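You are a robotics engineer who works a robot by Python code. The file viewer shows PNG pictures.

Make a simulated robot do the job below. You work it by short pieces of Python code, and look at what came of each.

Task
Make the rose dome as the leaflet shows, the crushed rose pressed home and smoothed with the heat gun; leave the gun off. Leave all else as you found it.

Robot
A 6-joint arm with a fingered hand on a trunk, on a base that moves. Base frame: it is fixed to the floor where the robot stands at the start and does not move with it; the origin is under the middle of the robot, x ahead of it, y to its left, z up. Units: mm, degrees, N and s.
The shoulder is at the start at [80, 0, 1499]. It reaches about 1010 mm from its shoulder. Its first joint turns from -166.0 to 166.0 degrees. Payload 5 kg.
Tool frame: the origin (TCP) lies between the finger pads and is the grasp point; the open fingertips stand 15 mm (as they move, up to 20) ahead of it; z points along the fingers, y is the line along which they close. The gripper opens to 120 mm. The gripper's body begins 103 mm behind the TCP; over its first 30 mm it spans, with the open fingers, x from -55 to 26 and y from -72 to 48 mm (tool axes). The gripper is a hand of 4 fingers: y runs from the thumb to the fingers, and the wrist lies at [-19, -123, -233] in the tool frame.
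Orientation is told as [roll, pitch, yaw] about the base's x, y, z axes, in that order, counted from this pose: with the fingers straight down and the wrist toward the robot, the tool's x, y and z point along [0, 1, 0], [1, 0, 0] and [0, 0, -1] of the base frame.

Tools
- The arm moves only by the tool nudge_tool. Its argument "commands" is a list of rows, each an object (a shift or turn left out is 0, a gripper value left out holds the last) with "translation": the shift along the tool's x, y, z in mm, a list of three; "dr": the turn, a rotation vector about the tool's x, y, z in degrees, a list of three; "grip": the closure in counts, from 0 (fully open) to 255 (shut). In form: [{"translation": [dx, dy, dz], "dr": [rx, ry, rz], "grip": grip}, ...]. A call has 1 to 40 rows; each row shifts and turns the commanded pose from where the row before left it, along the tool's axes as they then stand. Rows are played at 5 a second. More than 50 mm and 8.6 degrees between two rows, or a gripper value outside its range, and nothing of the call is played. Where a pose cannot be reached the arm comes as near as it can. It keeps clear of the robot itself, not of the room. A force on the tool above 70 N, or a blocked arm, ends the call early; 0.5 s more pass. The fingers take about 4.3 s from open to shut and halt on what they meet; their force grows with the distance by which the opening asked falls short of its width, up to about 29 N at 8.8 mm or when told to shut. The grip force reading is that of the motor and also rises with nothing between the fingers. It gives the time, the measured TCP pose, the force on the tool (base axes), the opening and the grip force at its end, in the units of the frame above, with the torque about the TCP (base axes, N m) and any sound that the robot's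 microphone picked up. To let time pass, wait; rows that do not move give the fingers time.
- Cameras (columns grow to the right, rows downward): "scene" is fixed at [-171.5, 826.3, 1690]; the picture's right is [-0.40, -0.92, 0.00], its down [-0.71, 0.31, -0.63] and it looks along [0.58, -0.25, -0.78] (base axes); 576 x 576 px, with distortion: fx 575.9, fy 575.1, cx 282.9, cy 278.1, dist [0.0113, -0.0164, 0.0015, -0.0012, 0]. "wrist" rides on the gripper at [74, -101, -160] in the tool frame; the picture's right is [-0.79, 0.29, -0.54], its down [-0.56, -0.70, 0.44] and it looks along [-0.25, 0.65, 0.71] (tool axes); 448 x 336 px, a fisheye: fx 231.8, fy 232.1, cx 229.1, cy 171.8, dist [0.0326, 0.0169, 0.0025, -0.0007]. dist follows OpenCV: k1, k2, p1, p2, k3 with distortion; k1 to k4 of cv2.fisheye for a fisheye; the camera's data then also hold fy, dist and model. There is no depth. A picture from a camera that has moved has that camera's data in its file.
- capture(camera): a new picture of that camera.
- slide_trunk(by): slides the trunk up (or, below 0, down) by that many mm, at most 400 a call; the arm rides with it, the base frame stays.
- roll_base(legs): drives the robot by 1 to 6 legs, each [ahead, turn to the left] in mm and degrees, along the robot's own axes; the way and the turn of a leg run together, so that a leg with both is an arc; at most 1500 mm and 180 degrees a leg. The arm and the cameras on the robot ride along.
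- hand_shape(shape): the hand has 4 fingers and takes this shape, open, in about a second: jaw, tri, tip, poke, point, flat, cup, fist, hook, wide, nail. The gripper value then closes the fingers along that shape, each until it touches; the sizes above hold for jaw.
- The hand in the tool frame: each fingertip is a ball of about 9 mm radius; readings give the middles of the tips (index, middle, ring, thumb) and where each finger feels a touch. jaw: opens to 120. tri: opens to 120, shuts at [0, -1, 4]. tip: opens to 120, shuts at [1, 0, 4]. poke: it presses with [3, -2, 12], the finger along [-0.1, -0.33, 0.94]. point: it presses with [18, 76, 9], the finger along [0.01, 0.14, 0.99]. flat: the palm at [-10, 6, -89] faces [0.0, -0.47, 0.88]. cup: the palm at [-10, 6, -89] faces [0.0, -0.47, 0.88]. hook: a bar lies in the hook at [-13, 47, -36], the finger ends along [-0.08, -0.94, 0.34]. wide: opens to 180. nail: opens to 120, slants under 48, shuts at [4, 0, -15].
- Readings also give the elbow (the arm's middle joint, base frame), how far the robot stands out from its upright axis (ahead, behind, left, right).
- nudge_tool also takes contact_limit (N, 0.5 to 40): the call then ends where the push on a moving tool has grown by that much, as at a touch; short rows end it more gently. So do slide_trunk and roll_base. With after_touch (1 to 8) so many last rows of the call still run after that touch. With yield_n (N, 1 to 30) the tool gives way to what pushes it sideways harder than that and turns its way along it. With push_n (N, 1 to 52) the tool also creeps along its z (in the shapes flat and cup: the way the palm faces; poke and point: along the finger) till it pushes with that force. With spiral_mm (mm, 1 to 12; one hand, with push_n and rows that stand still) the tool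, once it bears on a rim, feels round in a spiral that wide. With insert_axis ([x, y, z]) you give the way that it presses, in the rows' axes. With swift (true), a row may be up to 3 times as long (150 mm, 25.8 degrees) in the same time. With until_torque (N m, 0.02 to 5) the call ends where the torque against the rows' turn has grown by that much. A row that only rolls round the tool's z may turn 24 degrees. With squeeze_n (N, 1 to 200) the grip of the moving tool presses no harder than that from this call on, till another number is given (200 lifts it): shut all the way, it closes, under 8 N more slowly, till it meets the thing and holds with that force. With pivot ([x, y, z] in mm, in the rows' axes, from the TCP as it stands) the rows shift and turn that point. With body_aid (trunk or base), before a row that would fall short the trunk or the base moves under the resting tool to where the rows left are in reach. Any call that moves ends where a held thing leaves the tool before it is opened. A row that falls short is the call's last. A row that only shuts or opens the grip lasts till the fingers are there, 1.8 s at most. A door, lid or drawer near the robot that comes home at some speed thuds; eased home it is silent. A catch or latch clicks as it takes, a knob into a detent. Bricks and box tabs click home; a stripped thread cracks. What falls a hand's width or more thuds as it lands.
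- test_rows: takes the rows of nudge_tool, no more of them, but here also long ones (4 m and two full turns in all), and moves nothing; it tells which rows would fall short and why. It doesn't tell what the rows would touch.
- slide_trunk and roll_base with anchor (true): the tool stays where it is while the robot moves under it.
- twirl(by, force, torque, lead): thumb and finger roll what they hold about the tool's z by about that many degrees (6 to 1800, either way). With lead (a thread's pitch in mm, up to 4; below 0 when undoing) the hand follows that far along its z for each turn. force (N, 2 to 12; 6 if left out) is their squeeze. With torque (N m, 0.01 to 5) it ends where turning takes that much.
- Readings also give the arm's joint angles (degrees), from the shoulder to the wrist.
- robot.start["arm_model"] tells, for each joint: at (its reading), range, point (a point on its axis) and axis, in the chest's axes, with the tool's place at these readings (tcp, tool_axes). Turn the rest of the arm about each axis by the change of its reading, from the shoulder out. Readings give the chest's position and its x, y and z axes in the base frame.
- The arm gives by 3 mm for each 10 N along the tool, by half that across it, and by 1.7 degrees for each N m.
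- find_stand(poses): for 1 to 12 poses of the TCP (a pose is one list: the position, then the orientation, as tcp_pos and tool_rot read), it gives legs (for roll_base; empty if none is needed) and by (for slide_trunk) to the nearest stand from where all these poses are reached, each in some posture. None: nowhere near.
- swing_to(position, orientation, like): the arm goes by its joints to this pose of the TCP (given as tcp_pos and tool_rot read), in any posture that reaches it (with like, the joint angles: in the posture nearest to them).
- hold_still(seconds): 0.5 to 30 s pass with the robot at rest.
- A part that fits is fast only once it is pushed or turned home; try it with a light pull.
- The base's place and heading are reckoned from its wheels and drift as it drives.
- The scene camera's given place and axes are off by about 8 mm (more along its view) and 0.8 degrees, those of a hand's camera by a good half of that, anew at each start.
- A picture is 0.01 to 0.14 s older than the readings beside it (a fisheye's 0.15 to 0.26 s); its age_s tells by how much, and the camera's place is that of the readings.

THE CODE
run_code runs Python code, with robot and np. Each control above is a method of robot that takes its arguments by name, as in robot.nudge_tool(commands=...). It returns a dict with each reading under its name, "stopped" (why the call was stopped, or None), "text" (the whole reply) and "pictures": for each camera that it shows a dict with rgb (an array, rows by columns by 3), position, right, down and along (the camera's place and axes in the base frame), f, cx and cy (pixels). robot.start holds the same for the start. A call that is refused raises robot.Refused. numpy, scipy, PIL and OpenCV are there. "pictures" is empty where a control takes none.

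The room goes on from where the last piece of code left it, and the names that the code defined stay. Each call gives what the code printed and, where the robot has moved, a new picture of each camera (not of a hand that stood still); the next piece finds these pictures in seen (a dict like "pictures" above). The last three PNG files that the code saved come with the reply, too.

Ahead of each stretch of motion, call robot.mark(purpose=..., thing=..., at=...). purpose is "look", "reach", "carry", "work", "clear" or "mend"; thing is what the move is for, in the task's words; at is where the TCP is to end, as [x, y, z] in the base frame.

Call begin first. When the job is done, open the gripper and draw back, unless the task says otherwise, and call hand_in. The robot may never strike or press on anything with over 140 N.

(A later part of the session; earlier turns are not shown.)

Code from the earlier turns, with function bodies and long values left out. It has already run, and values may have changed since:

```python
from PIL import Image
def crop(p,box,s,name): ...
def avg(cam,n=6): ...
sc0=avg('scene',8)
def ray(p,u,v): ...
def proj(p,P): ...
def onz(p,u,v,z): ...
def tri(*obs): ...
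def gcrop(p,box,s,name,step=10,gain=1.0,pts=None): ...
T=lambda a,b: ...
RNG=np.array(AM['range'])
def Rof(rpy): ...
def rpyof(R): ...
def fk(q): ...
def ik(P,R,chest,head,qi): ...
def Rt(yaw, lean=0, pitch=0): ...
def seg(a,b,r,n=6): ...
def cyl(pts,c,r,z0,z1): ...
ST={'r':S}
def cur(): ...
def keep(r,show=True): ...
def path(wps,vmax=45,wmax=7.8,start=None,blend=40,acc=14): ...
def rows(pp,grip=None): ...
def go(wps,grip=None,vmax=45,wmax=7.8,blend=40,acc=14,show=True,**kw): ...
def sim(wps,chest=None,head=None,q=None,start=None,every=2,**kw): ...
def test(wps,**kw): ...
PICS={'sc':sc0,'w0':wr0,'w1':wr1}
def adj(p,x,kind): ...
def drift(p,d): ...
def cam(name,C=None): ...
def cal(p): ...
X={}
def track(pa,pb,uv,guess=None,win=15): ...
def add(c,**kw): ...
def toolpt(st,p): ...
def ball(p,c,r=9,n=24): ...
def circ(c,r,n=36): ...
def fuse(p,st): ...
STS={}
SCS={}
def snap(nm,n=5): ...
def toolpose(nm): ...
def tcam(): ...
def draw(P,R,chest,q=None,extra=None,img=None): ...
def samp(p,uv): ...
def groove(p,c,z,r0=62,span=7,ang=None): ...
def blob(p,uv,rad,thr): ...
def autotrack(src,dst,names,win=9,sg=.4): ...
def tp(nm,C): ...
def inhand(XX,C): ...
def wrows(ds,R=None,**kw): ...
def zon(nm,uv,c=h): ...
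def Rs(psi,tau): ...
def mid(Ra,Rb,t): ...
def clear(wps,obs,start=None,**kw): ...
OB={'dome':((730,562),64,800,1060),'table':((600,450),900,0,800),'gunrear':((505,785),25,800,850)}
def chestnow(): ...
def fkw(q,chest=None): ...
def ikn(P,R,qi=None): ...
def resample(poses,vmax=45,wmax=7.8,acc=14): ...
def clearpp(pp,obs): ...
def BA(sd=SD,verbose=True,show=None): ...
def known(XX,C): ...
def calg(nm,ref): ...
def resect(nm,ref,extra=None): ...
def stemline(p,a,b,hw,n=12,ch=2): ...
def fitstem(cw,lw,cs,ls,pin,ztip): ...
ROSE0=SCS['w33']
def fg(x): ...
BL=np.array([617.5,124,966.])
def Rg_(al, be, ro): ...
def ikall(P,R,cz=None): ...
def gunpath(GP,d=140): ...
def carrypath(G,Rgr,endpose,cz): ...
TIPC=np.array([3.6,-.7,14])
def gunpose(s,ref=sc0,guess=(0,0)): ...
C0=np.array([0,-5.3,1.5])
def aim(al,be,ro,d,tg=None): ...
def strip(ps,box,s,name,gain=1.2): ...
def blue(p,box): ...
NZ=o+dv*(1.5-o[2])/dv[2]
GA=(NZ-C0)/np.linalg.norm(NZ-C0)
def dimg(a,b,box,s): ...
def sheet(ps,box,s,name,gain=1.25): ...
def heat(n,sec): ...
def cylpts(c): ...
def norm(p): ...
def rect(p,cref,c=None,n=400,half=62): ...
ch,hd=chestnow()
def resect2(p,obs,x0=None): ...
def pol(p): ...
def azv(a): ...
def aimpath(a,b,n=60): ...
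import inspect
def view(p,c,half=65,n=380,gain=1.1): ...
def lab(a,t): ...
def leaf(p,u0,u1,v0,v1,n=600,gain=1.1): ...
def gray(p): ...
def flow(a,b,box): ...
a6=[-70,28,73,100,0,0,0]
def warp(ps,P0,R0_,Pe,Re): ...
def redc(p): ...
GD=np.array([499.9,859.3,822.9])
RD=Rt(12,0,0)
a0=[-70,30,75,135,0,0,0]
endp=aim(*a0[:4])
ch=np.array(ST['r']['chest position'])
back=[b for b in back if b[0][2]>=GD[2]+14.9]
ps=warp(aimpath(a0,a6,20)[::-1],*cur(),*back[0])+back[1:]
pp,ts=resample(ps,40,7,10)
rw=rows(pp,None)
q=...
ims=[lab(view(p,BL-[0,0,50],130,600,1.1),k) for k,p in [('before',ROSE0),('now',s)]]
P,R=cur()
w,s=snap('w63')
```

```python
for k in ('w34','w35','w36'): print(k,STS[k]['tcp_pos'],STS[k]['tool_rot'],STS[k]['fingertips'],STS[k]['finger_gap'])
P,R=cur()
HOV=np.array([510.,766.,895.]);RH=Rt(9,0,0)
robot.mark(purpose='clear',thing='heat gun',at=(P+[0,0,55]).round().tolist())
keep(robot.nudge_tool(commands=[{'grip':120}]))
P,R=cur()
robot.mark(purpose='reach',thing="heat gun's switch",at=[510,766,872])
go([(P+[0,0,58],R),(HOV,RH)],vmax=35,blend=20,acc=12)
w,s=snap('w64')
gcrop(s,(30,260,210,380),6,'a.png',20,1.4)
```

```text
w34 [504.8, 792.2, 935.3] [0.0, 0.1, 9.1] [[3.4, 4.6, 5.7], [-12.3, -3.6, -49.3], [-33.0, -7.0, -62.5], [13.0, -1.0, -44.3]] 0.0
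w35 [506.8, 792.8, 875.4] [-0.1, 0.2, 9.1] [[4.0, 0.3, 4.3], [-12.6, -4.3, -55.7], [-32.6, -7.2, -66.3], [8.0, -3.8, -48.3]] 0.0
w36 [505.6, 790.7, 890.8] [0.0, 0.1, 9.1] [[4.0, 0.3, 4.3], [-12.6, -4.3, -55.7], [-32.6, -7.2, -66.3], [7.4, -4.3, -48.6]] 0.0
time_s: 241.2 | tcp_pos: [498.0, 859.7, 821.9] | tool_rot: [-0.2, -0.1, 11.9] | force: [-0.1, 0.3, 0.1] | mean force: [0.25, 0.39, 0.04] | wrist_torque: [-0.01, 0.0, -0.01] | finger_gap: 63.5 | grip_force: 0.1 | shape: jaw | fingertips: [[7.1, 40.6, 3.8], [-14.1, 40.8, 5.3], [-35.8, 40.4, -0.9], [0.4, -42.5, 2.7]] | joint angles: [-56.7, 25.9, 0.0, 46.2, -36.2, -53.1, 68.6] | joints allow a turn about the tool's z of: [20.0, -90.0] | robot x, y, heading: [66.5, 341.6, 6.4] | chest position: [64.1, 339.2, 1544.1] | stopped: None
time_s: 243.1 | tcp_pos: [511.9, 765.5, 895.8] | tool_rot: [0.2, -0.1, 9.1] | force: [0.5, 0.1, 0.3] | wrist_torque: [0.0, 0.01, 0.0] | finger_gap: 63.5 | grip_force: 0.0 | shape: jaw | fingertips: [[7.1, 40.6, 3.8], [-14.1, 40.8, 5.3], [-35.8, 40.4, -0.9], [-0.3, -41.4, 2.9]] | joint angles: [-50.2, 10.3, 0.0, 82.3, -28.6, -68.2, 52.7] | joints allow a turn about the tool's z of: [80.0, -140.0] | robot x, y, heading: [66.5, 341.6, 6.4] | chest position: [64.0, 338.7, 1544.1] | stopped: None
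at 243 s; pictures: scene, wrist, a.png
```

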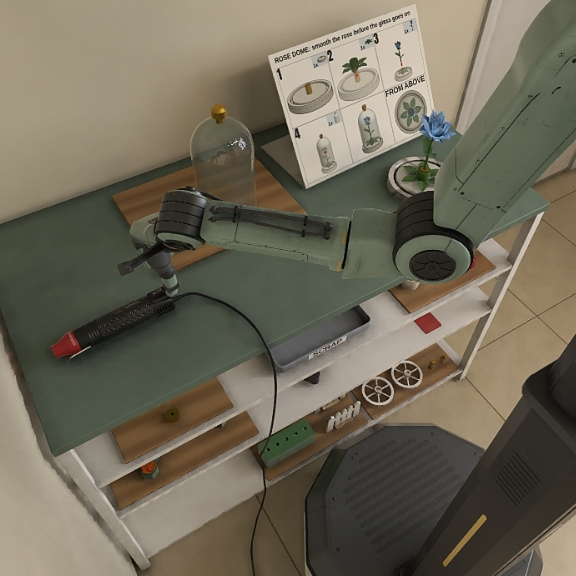

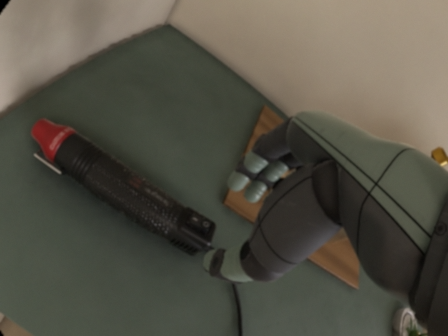

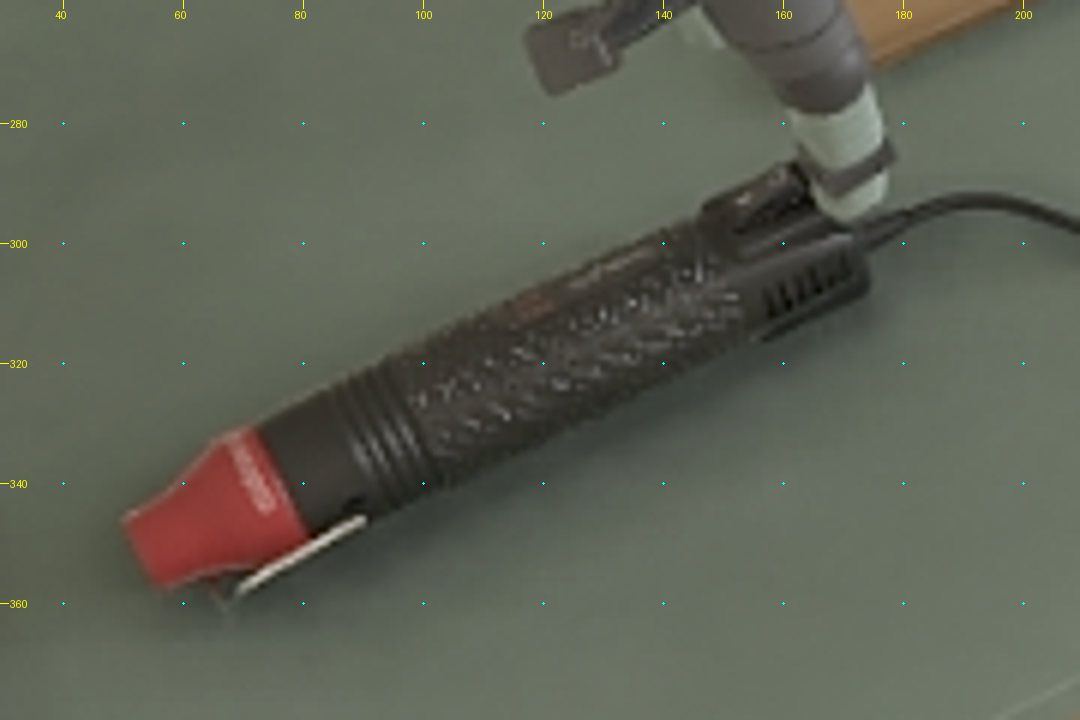

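```python
gcrop(PICS['w64'],(165,195,230,260),12,'a.png',10,1.7)
gcrop(SCS['w64'],(135,275,185,325),14,'b.png',10,1.7)
print(X['swI'],X['swO'])
ims=[]
for k,c in [('w34',(508.4,788,845)),('w35',(508.4,788,845)),('w36',(503,788,845)),('w64',(508,772,845))]:
    ims.append(lab(view(PICS[k],np.array(c,float),35,400,1.7),k))
ims2=[]
for k,p,c in [('sc0',sc0,(508.4,788,845)),('w35',SCS['w35'],(508.4,788,845)),('w36',SCS['w36'],(503,788,845)),('w64',SCS['w64'],(508,772,845))]:
    ims2.append(lab(view(p,np.array(c,float),35,400,1.7),k))
Image.fromarray(np.vstack([np.hstack(ims),np.hstack(ims2)])).save('c.png')
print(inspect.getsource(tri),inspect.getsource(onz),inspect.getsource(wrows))
```

```text
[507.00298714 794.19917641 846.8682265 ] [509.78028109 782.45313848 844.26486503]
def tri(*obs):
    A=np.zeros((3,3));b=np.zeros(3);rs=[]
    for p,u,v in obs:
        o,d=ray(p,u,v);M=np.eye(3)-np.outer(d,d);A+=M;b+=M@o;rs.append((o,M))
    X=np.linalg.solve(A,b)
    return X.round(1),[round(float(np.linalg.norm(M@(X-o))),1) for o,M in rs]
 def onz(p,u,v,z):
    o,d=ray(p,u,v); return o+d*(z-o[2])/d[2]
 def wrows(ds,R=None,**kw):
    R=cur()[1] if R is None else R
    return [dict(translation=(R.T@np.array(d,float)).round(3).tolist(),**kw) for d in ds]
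at 243 s; pictures: a.png, b.png, c.png
```

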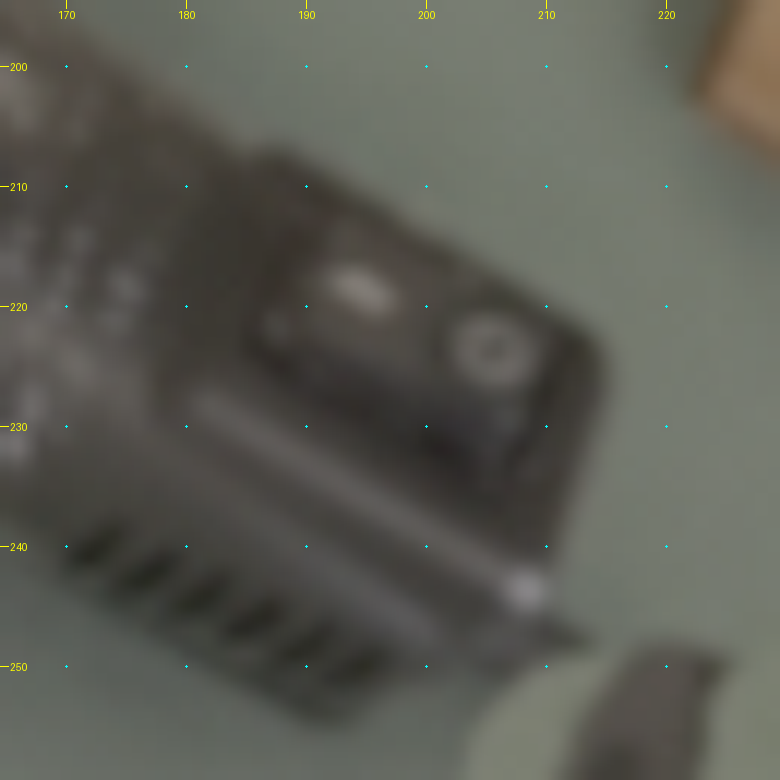

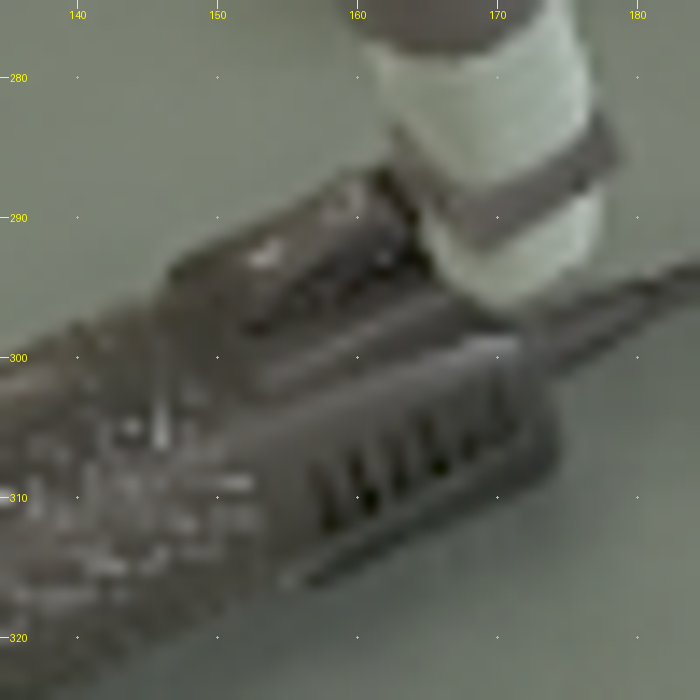

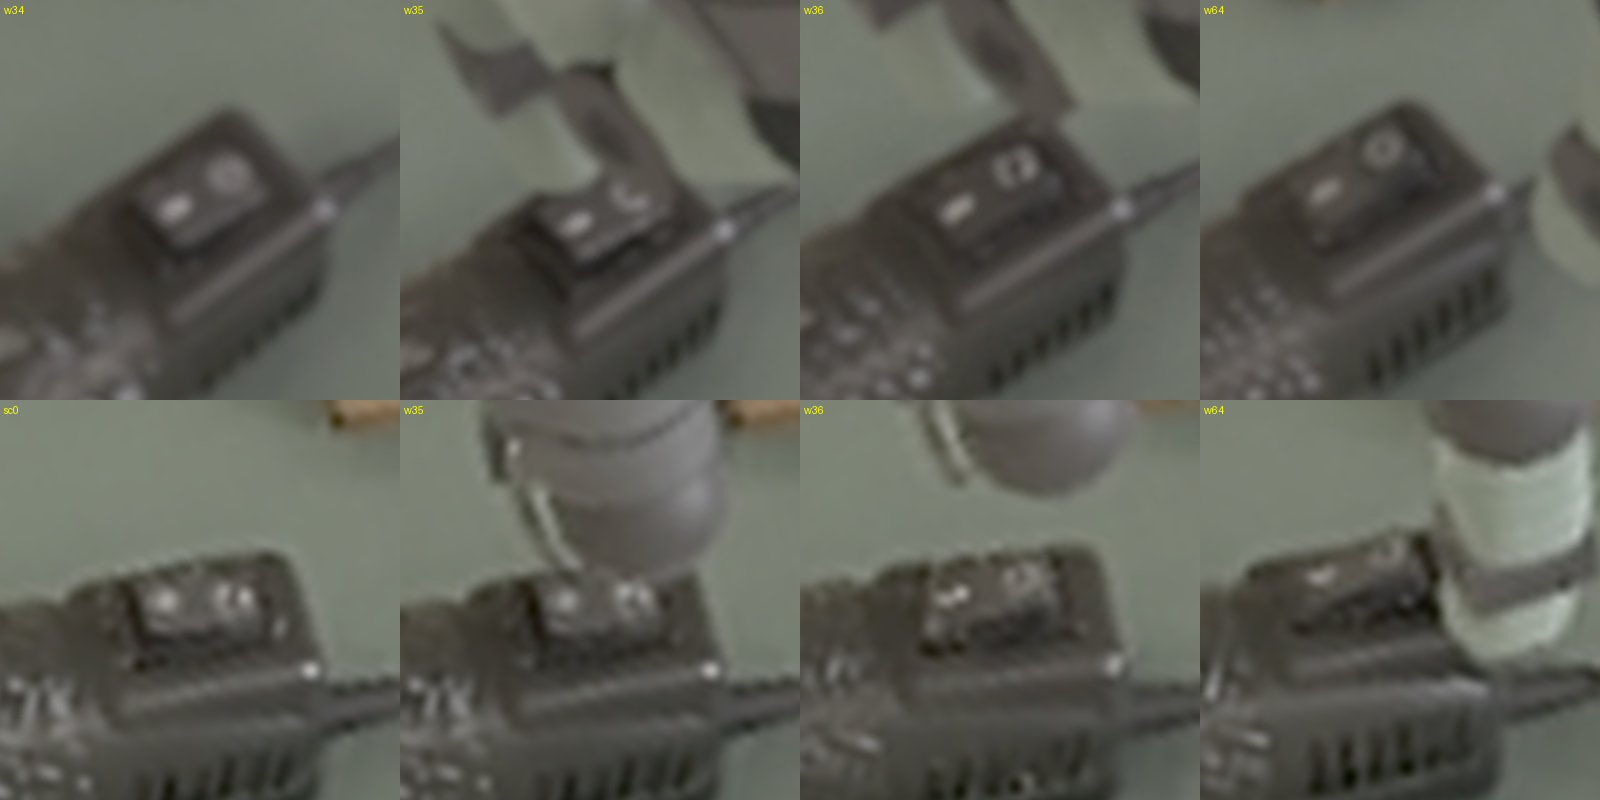

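```python
cw=cal(PICS['w64']);cs=cam('sc')
I_=tri((cw,194.6,218.5),(cs,153.3,292.6));O_=tri((cw,205.5,223.6),(cs,159.0,288.8));print(I_,O_)
ims=[lab(view(p,np.array(c,float),150,760,1.5),k) for k,p,c in [('sc0',sc0,(492,870,822)),('w36',SCS['w36'],(492,870,822)),('w63',SCS['w63'],(493,858,822)),('w64',SCS['w64'],(493,858,822))]]
ims=[i[200:560] for i in ims]
Image.fromarray(np.vstack([np.hstack(ims[:2]),np.hstack(ims[2:])])).save('a.png')
ims=[lab(view(PICS[k],np.array(c,float),190,760,1.5),k) for k,c in [('w34',(492,870,822)),('w36',(492,870,822)),('w63',(493,858,822)),('w64',(493,858,822))]]
Image.fromarray(np.vstack([np.hstack(ims[:2]),np.hstack(ims[2:])])).save('b.png')
```

```text
(array([512.3, 785. , 849. ]), [0.9, 0.9]) (array([513.7, 773.1, 852.9]), [0.8, 0.8])
at 243 s; pictures: a.png, b.png
```

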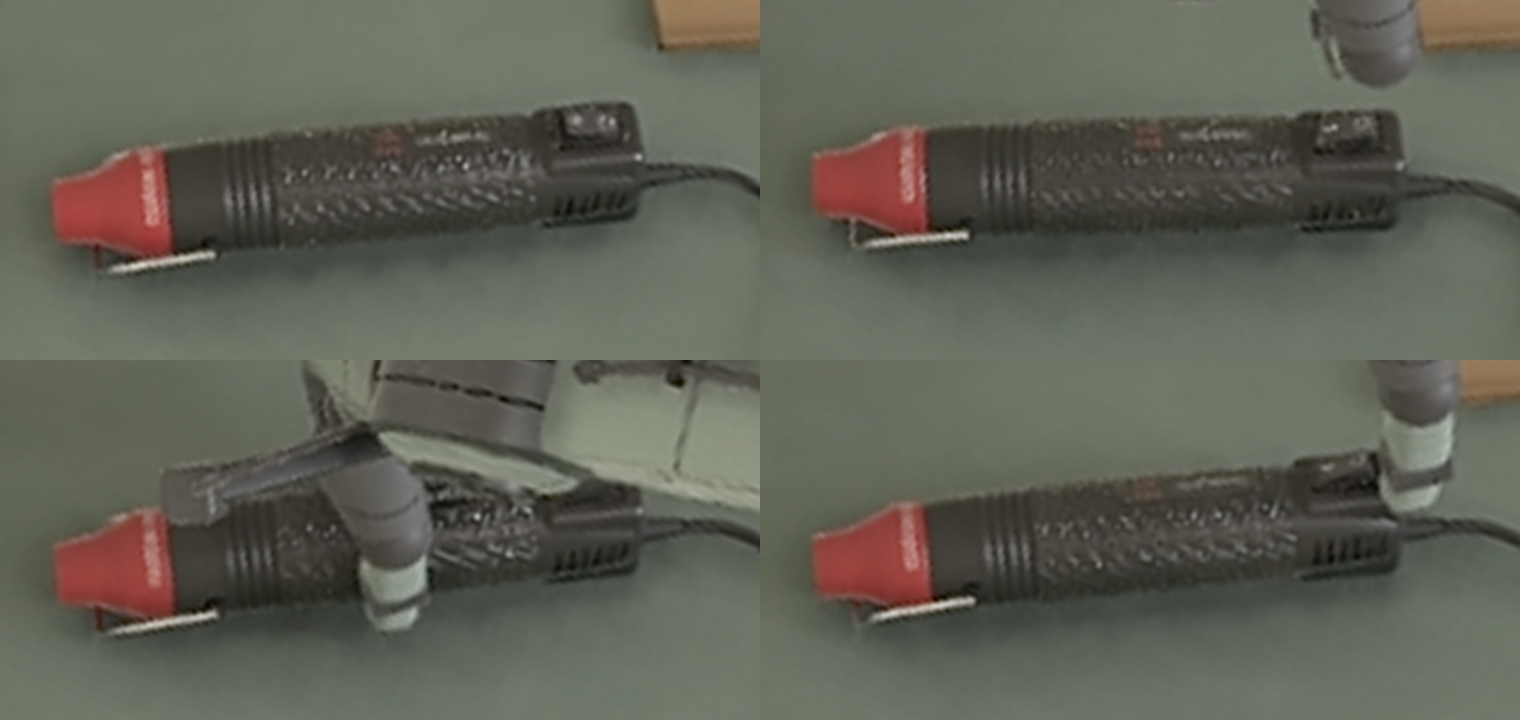

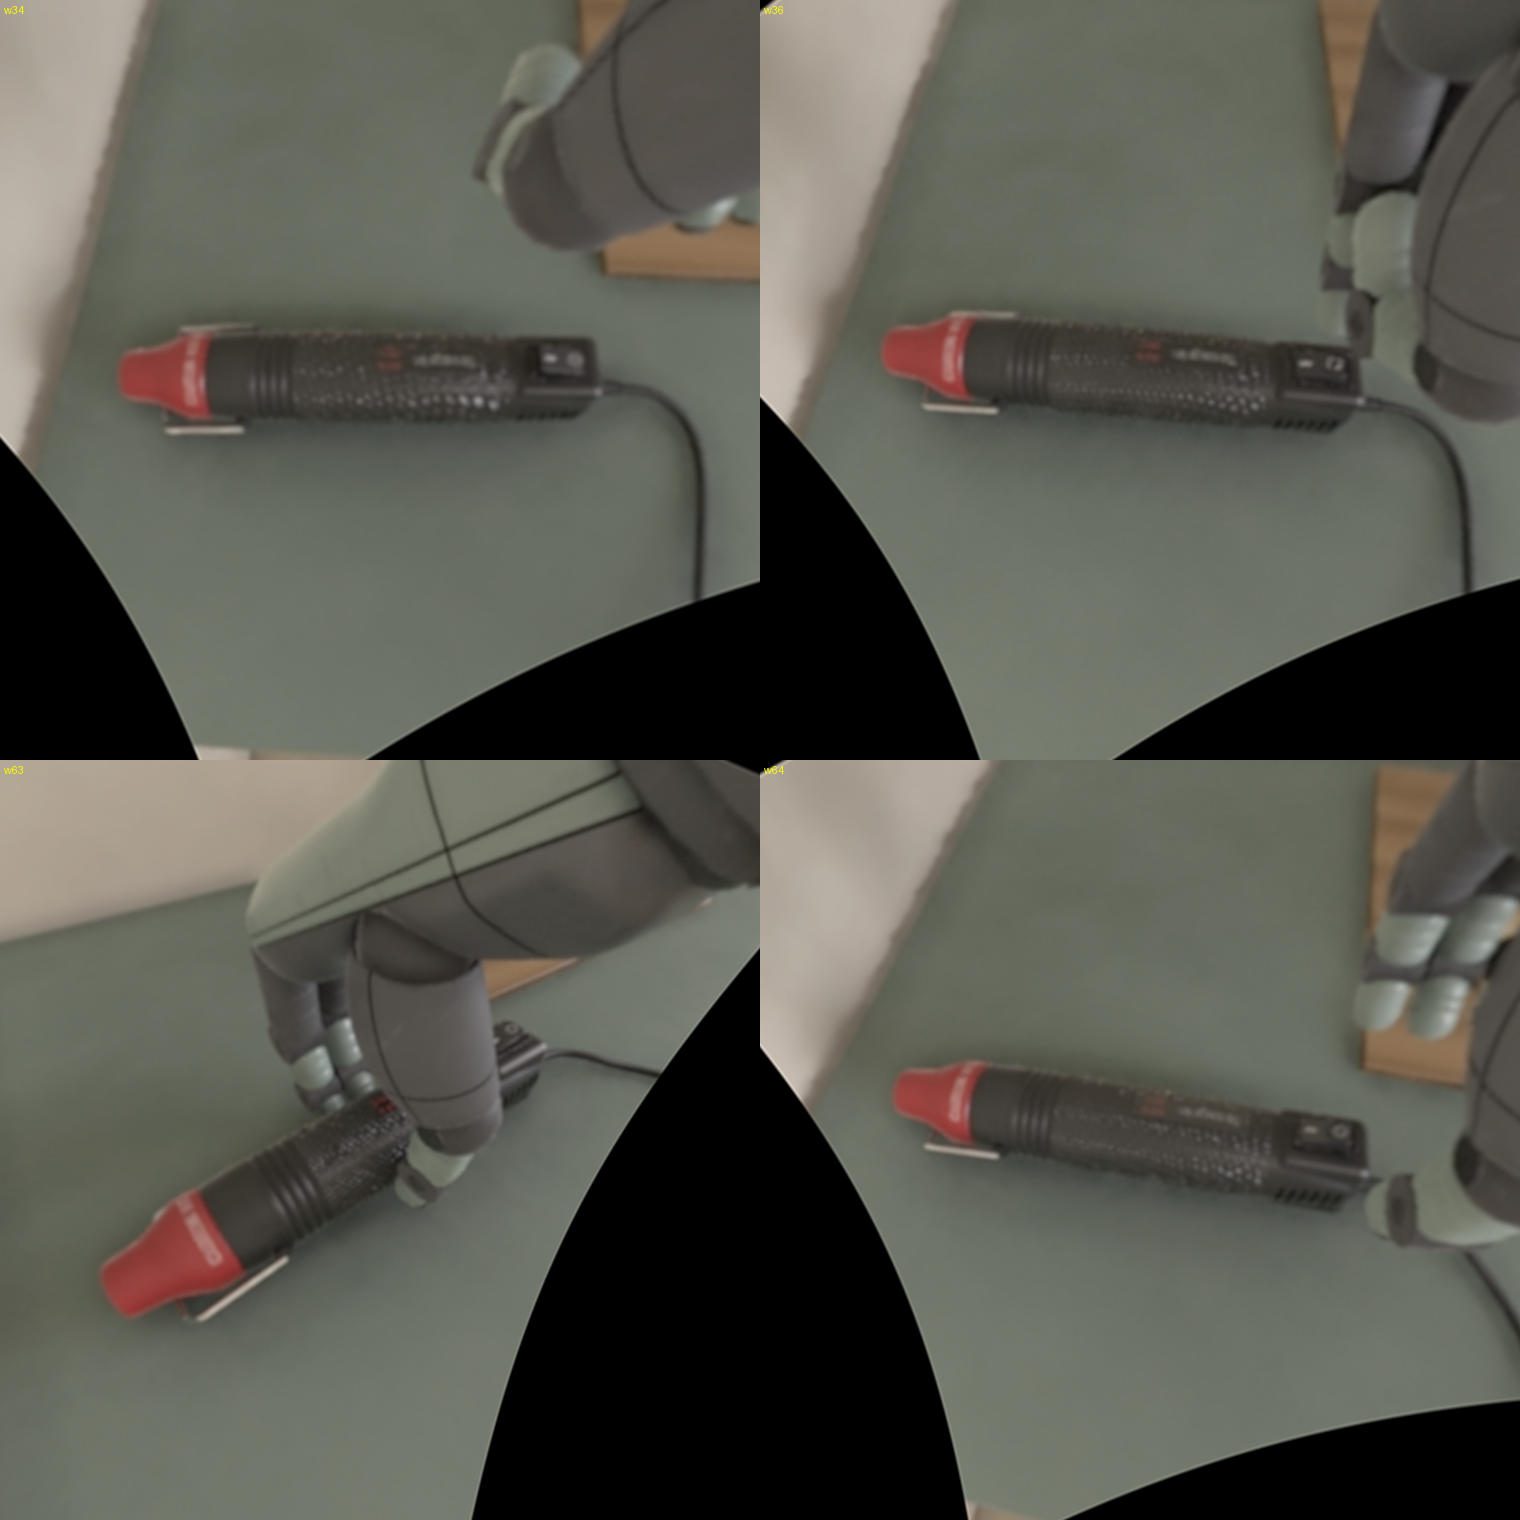

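```python
keep(robot.hand_shape(shape='poke'))
w,s=snap('w65')
ims=[lab(view(p,np.array(c,float),150,1500,1.5)[560:940],k) for k,p,c in [('sc0',sc0,(492,870,822)),('w64',SCS['w64'],(493,858,822)),('w65',SCS['w65'],(493,858,822))]]
Image.fromarray(np.vstack(ims)).save('a.png')
gcrop(PICS['w65'],(165,195,230,260),12,'b.png',10,1.7)
```

```text
time_s: 244.7 | tcp_pos: [511.7, 765.9, 895.7] | tool_rot: [0.0, -0.1, 9.2] | force: [-0.1, 0.4, 1.5] | wrist_torque: [0.01, -0.03, 0.01] | finger_gap: 0.0 | grip_force: 0.0 | shape: poke | fingertips: [[3.3, 6.4, 5.5], [-11.7, -3.8, -55.0], [-33.9, -8.9, -59.4], [14.0, -1.9, -43.2]] | joint angles: [-50.3, 10.4, 0.0, 82.2, -28.7, -68.2, 52.7] | robot x, y, heading: [66.5, 341.6, 6.4] | chest position: [63.9, 339.0, 1544.1] | stopped: None
at 245 s; pictures: scene, wrist, a.png, b.png
```

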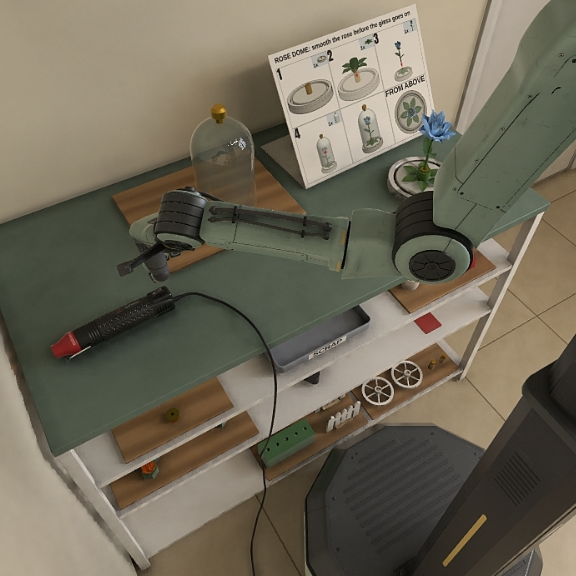

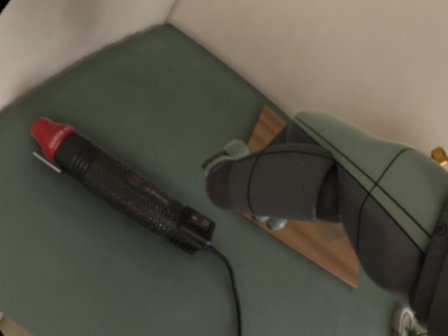

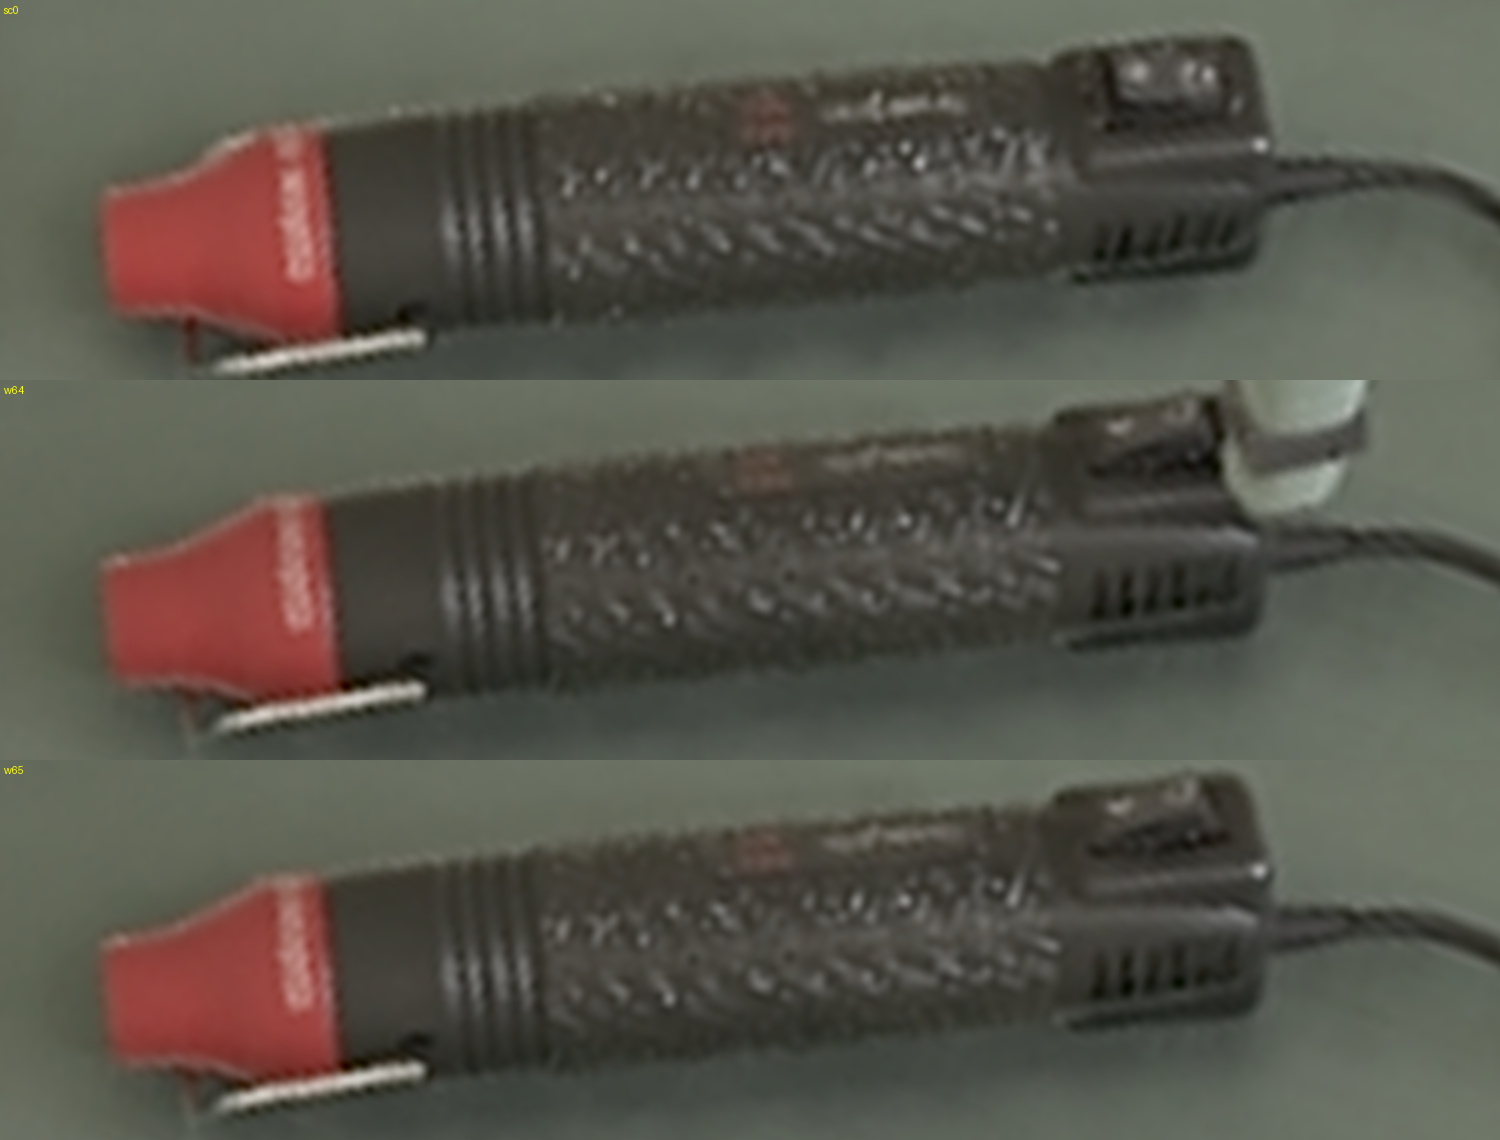

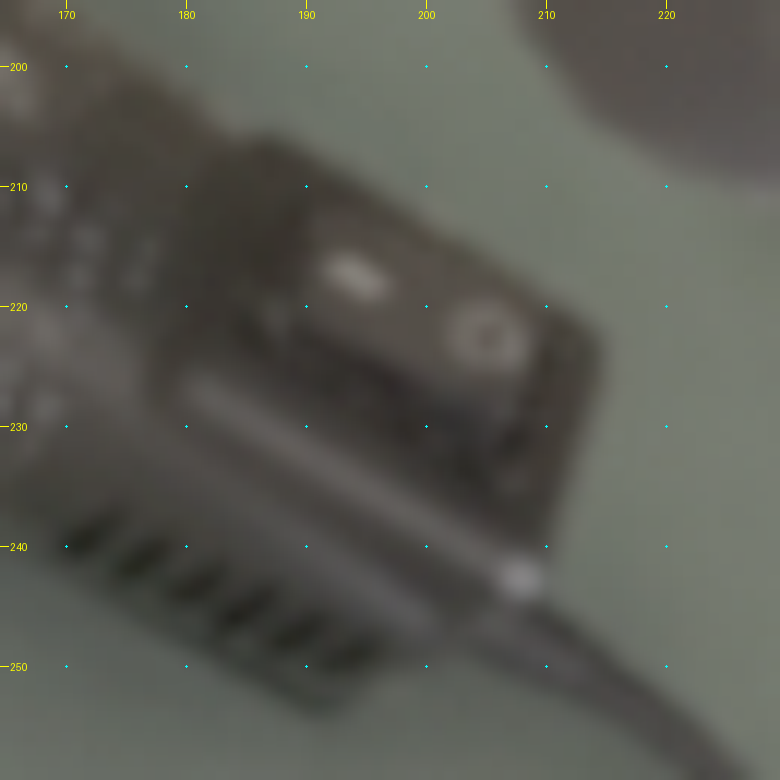

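```python
cw=cal(PICS['w65'])
Ow=onz(cw,205.1,222.6,846.5);Iw=onz(cw,194.2,217.5,843.9);Os=onz(cs,159.0,288.8,846.5);Is=onz(cs,153.3,292.6,843.9)
print(Ow,Iw,Os,Is,np.linalg.norm(Ow-Iw))
ax_=azv(99)
tgt=Ow-1.3*ax_
P,R=cur();PT_=tgt-RH@TIPC
print(PT_)
go([(PT_+[0,0,11],RH)],vmax=8,acc=4)
w,s=snap('w66')
uv=np.ravel(proj(cal(w),Ow));print(uv)
u0,v0=int(uv[0])-40,int(uv[1])-45
P,R=cur()
gcrop(w,(u0,v0,u0+80,v0+80),11,'a.png',10,1.7,pts=[np.ravel(proj(tcam(),np.array(TIPC)+[0,0,z])) for z in (0,5.5,11)])
```

```text
[518.66681243 772.60985617 846.5       ] [516.38525466 784.90961852 843.9       ] [518.38989773 773.32616576 846.5       ] [515.91559715 785.52556073 843.9       ] 12.776919021985579
[520.12472315 767.87968743 860.5       ]
time_s: 246.1 | tcp_pos: [518.9, 767.1, 868.8] | tool_rot: [0.0, 0.0, 9.2] | force: [0.5, 0.0, 0.0] | wrist_torque: [-0.04, 0.02, 0.03] | finger_gap: 0.0 | grip_force: 0.0 | shape: poke | fingertips: [[4.1, 0.1, 3.9], [-11.6, -4.5, -55.1], [-33.2, -7.5, -65.2], [8.0, -4.3, -48.2]] | joint angles: [-49.6, 11.7, 0.0, 76.1, -29.3, -63.8, 54.5] | joints allow a turn about the tool's z of: [70.0, -130.0] | robot x, y, heading: [66.5, 341.6, 6.4] | chest position: [64.1, 339.1, 1544.1] | stopped: None
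[214.683004   221.50659916]
at 246 s; pictures: scene, wrist, a.png
```

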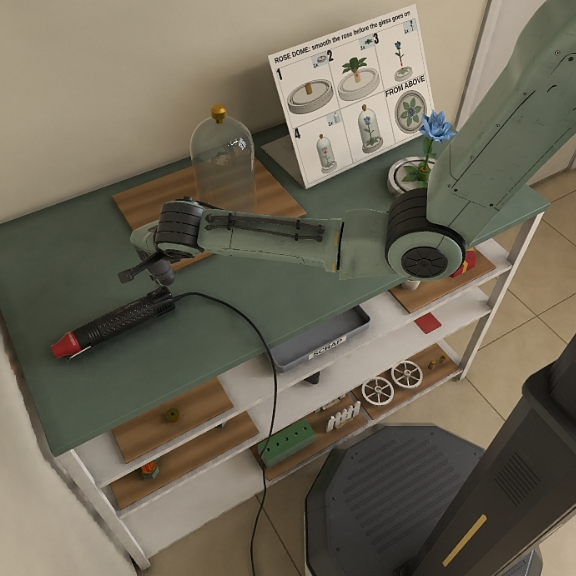

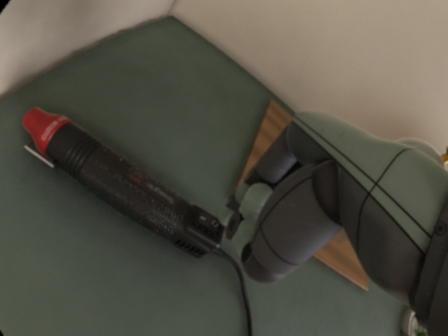

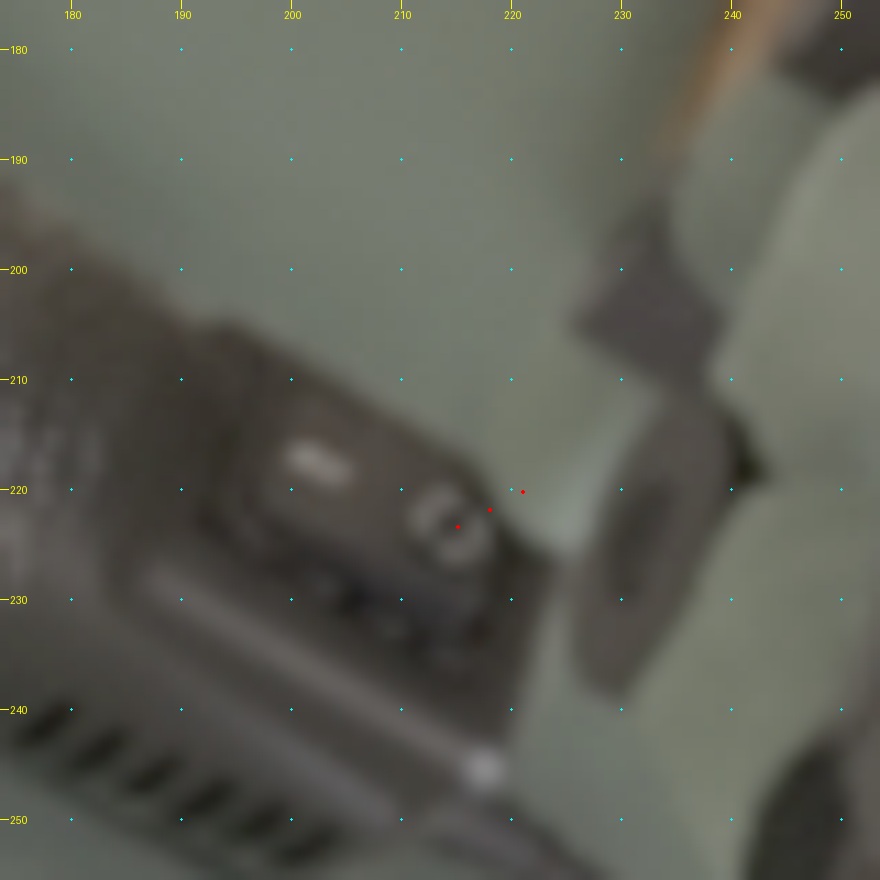

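```python
P,R=cur()
robot.mark(purpose='work',thing='switch the heat gun off',at=[519,767,855])
keep(robot.nudge_tool(commands=wrows([[0,0,-3]]*2+[[0,0,-1.5]]*10+[[0,0,5],[0,0,10],[0,0,15]],R),contact_limit=8,after_touch=3))
w,s=snap('w67')
ims=[lab(view(PICS[k],np.array(c,float),35,400,1.7),k) for k,c in [('w34',(508.4,788,845)),('w36',(503,788,845)),('w65',(517,778,845)),('w67',(515,778,845))]]
ims2=[lab(view(p,np.array(c,float),35,400,1.7),k) for k,p,c in [('sc0',sc0,(508.4,788,845)),('w36',SCS['w36'],(503,788,845)),('w65',SCS['w65'],(517,778,845)),('w67',SCS['w67'],(515,778,845))]]
Image.fromarray(np.vstack([np.hstack(ims),np.hstack(ims2)])).save('a.png')
```

```text
time_s: 249.8 | tcp_pos: [519.2, 766.4, 886.6] | tool_rot: [0.0, -0.1, 9.2] | force: [-0.3, -0.1, -0.4] | wrist_torque: [0.02, -0.02, 0.03] | finger_gap: 0.0 | grip_force: 0.1 | shape: poke | fingertips: [[4.1, 0.1, 3.9], [-11.6, -4.5, -55.1], [-33.2, -7.5, -65.2], [7.7, -3.7, -49.4]] | joint angles: [-49.6, 11.3, 0.0, 79.5, -28.7, -66.4, 52.9] | joints allow a turn about the tool's z of: [80.0, -140.0] | a touch in row 11; it went on from row 13 | robot x, y, heading: [66.5, 341.6, 6.4] | chest position: [64.2, 339.1, 1544.1] | heard: click | stopped: None
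at 250 s; pictures: scene, wrist, a.png
```

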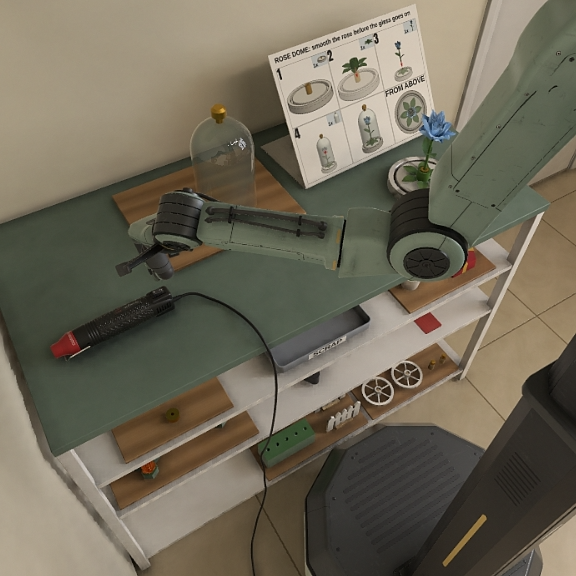

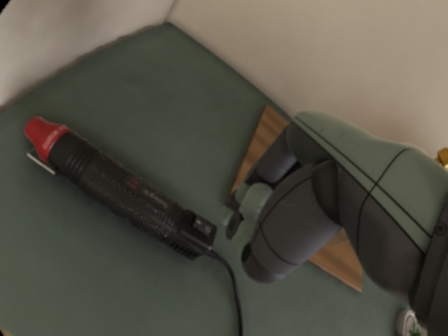

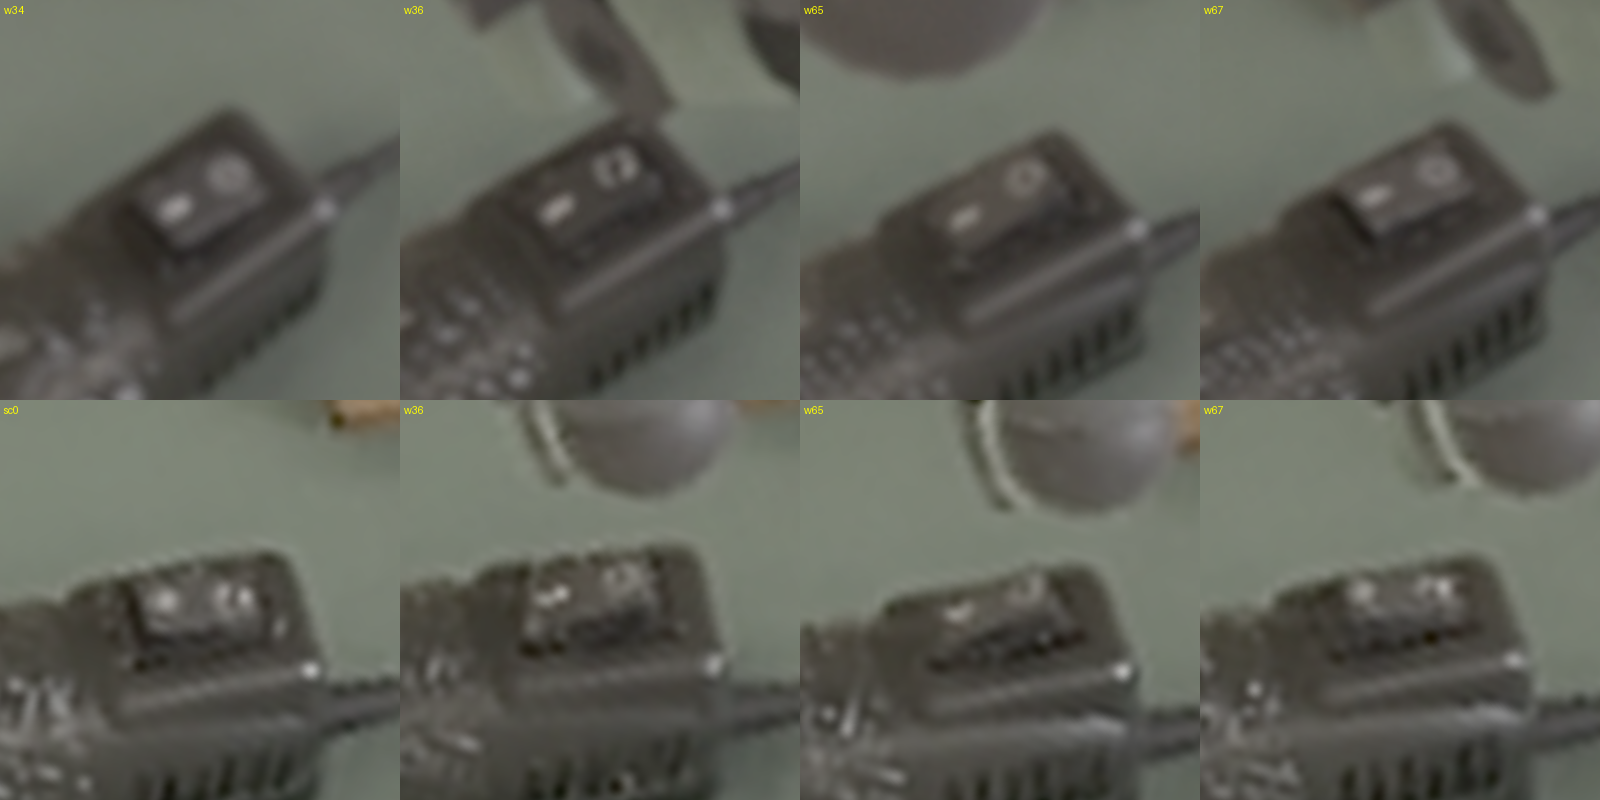

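```python
KC=np.array(X['knob']);print(KC,X['tube'])
dist={k:np.linalg.norm(p['position']-KC) for k,p in PICS.items()}
good=[]
for k in sorted(dist,key=dist.get):
    uv=np.ravel(proj(cal(PICS[k]),KC))
    if 15<uv[0]<433 and 15<uv[1]<320 and np.dot(PICS[k]['along'],KC-PICS[k]['position'])>0: good.append(k)
print([(k,round(dist[k])) for k in good])
ims=[lab(view(PICS[k],KC-[0,0,10],40,380,1.1),k) for k in good[:7]]+[lab(view(SCS['w67'],KC-[0,0,10],40,380,1.1),'scene')]
Image.fromarray(np.vstack([np.hstack(ims[:4]),np.hstack(ims[4:])])).save('a.png')
ch=np.array(ST['r']['chest position'])
for yaw in (-20,0,15,30,45):
    print('yaw',yaw)
    for Pq in ([733,561,1050],[733,561,1270],[675,342,1270],[617.5,124,1270],[617.5,124,1060]):
        q,e,pts=ik(np.array(Pq,float),Rt(yaw,0,0),ch,hd,[-20,10,0,90,0,-80,20]);print('  ',Pq,q.round(),round(e,1),'elbow',pts[3].round())
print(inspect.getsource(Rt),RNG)
```

```text
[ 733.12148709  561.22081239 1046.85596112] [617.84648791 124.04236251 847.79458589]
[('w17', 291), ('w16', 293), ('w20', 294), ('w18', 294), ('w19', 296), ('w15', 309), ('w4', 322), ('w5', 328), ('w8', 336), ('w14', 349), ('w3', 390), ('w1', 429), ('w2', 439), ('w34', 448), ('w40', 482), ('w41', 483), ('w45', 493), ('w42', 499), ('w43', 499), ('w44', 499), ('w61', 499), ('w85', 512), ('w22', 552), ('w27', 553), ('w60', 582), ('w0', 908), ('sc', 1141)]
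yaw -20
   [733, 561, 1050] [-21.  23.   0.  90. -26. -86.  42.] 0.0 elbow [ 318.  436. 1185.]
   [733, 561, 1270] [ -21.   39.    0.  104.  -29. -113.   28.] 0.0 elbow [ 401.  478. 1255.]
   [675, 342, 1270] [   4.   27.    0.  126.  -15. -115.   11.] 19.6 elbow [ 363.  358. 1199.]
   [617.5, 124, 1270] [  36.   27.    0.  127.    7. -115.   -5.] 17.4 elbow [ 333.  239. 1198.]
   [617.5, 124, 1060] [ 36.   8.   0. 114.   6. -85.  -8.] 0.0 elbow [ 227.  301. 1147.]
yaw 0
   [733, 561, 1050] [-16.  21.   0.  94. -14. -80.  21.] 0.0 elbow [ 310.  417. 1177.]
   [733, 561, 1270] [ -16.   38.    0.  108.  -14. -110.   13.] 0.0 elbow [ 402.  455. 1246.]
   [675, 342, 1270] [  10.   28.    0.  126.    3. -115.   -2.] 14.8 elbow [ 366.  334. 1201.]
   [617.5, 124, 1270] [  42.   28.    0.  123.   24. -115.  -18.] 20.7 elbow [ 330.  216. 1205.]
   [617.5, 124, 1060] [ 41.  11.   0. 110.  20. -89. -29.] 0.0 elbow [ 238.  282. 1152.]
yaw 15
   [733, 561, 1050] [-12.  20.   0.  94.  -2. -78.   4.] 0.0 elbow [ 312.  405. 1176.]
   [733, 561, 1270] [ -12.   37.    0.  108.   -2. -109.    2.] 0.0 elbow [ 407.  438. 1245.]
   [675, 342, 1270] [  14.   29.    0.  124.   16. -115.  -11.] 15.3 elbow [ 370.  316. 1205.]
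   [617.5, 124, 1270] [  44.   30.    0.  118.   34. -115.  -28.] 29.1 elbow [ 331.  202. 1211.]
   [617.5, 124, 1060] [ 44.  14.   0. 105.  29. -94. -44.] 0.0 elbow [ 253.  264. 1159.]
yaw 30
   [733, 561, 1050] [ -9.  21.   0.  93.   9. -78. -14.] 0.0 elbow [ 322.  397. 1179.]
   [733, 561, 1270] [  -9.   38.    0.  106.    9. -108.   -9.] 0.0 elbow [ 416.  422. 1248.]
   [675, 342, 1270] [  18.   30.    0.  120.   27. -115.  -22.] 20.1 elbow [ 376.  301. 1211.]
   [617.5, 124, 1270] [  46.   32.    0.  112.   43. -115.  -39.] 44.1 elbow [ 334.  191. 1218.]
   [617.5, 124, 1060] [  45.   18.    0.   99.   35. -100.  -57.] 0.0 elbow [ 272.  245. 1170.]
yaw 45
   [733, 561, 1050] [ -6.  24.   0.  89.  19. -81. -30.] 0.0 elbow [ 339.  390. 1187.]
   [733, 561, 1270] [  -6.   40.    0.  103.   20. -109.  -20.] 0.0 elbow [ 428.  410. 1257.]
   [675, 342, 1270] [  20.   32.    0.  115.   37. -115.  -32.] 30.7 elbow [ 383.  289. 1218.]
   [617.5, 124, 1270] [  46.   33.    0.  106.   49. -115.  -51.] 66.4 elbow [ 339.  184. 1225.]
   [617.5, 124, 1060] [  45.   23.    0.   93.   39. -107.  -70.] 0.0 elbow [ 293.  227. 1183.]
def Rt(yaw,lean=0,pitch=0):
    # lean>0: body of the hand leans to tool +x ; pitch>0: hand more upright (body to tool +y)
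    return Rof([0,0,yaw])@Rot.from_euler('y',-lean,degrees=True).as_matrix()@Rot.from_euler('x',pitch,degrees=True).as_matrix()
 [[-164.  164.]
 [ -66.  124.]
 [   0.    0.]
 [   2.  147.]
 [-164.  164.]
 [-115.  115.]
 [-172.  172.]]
at 250 s; pictures: a.png
```

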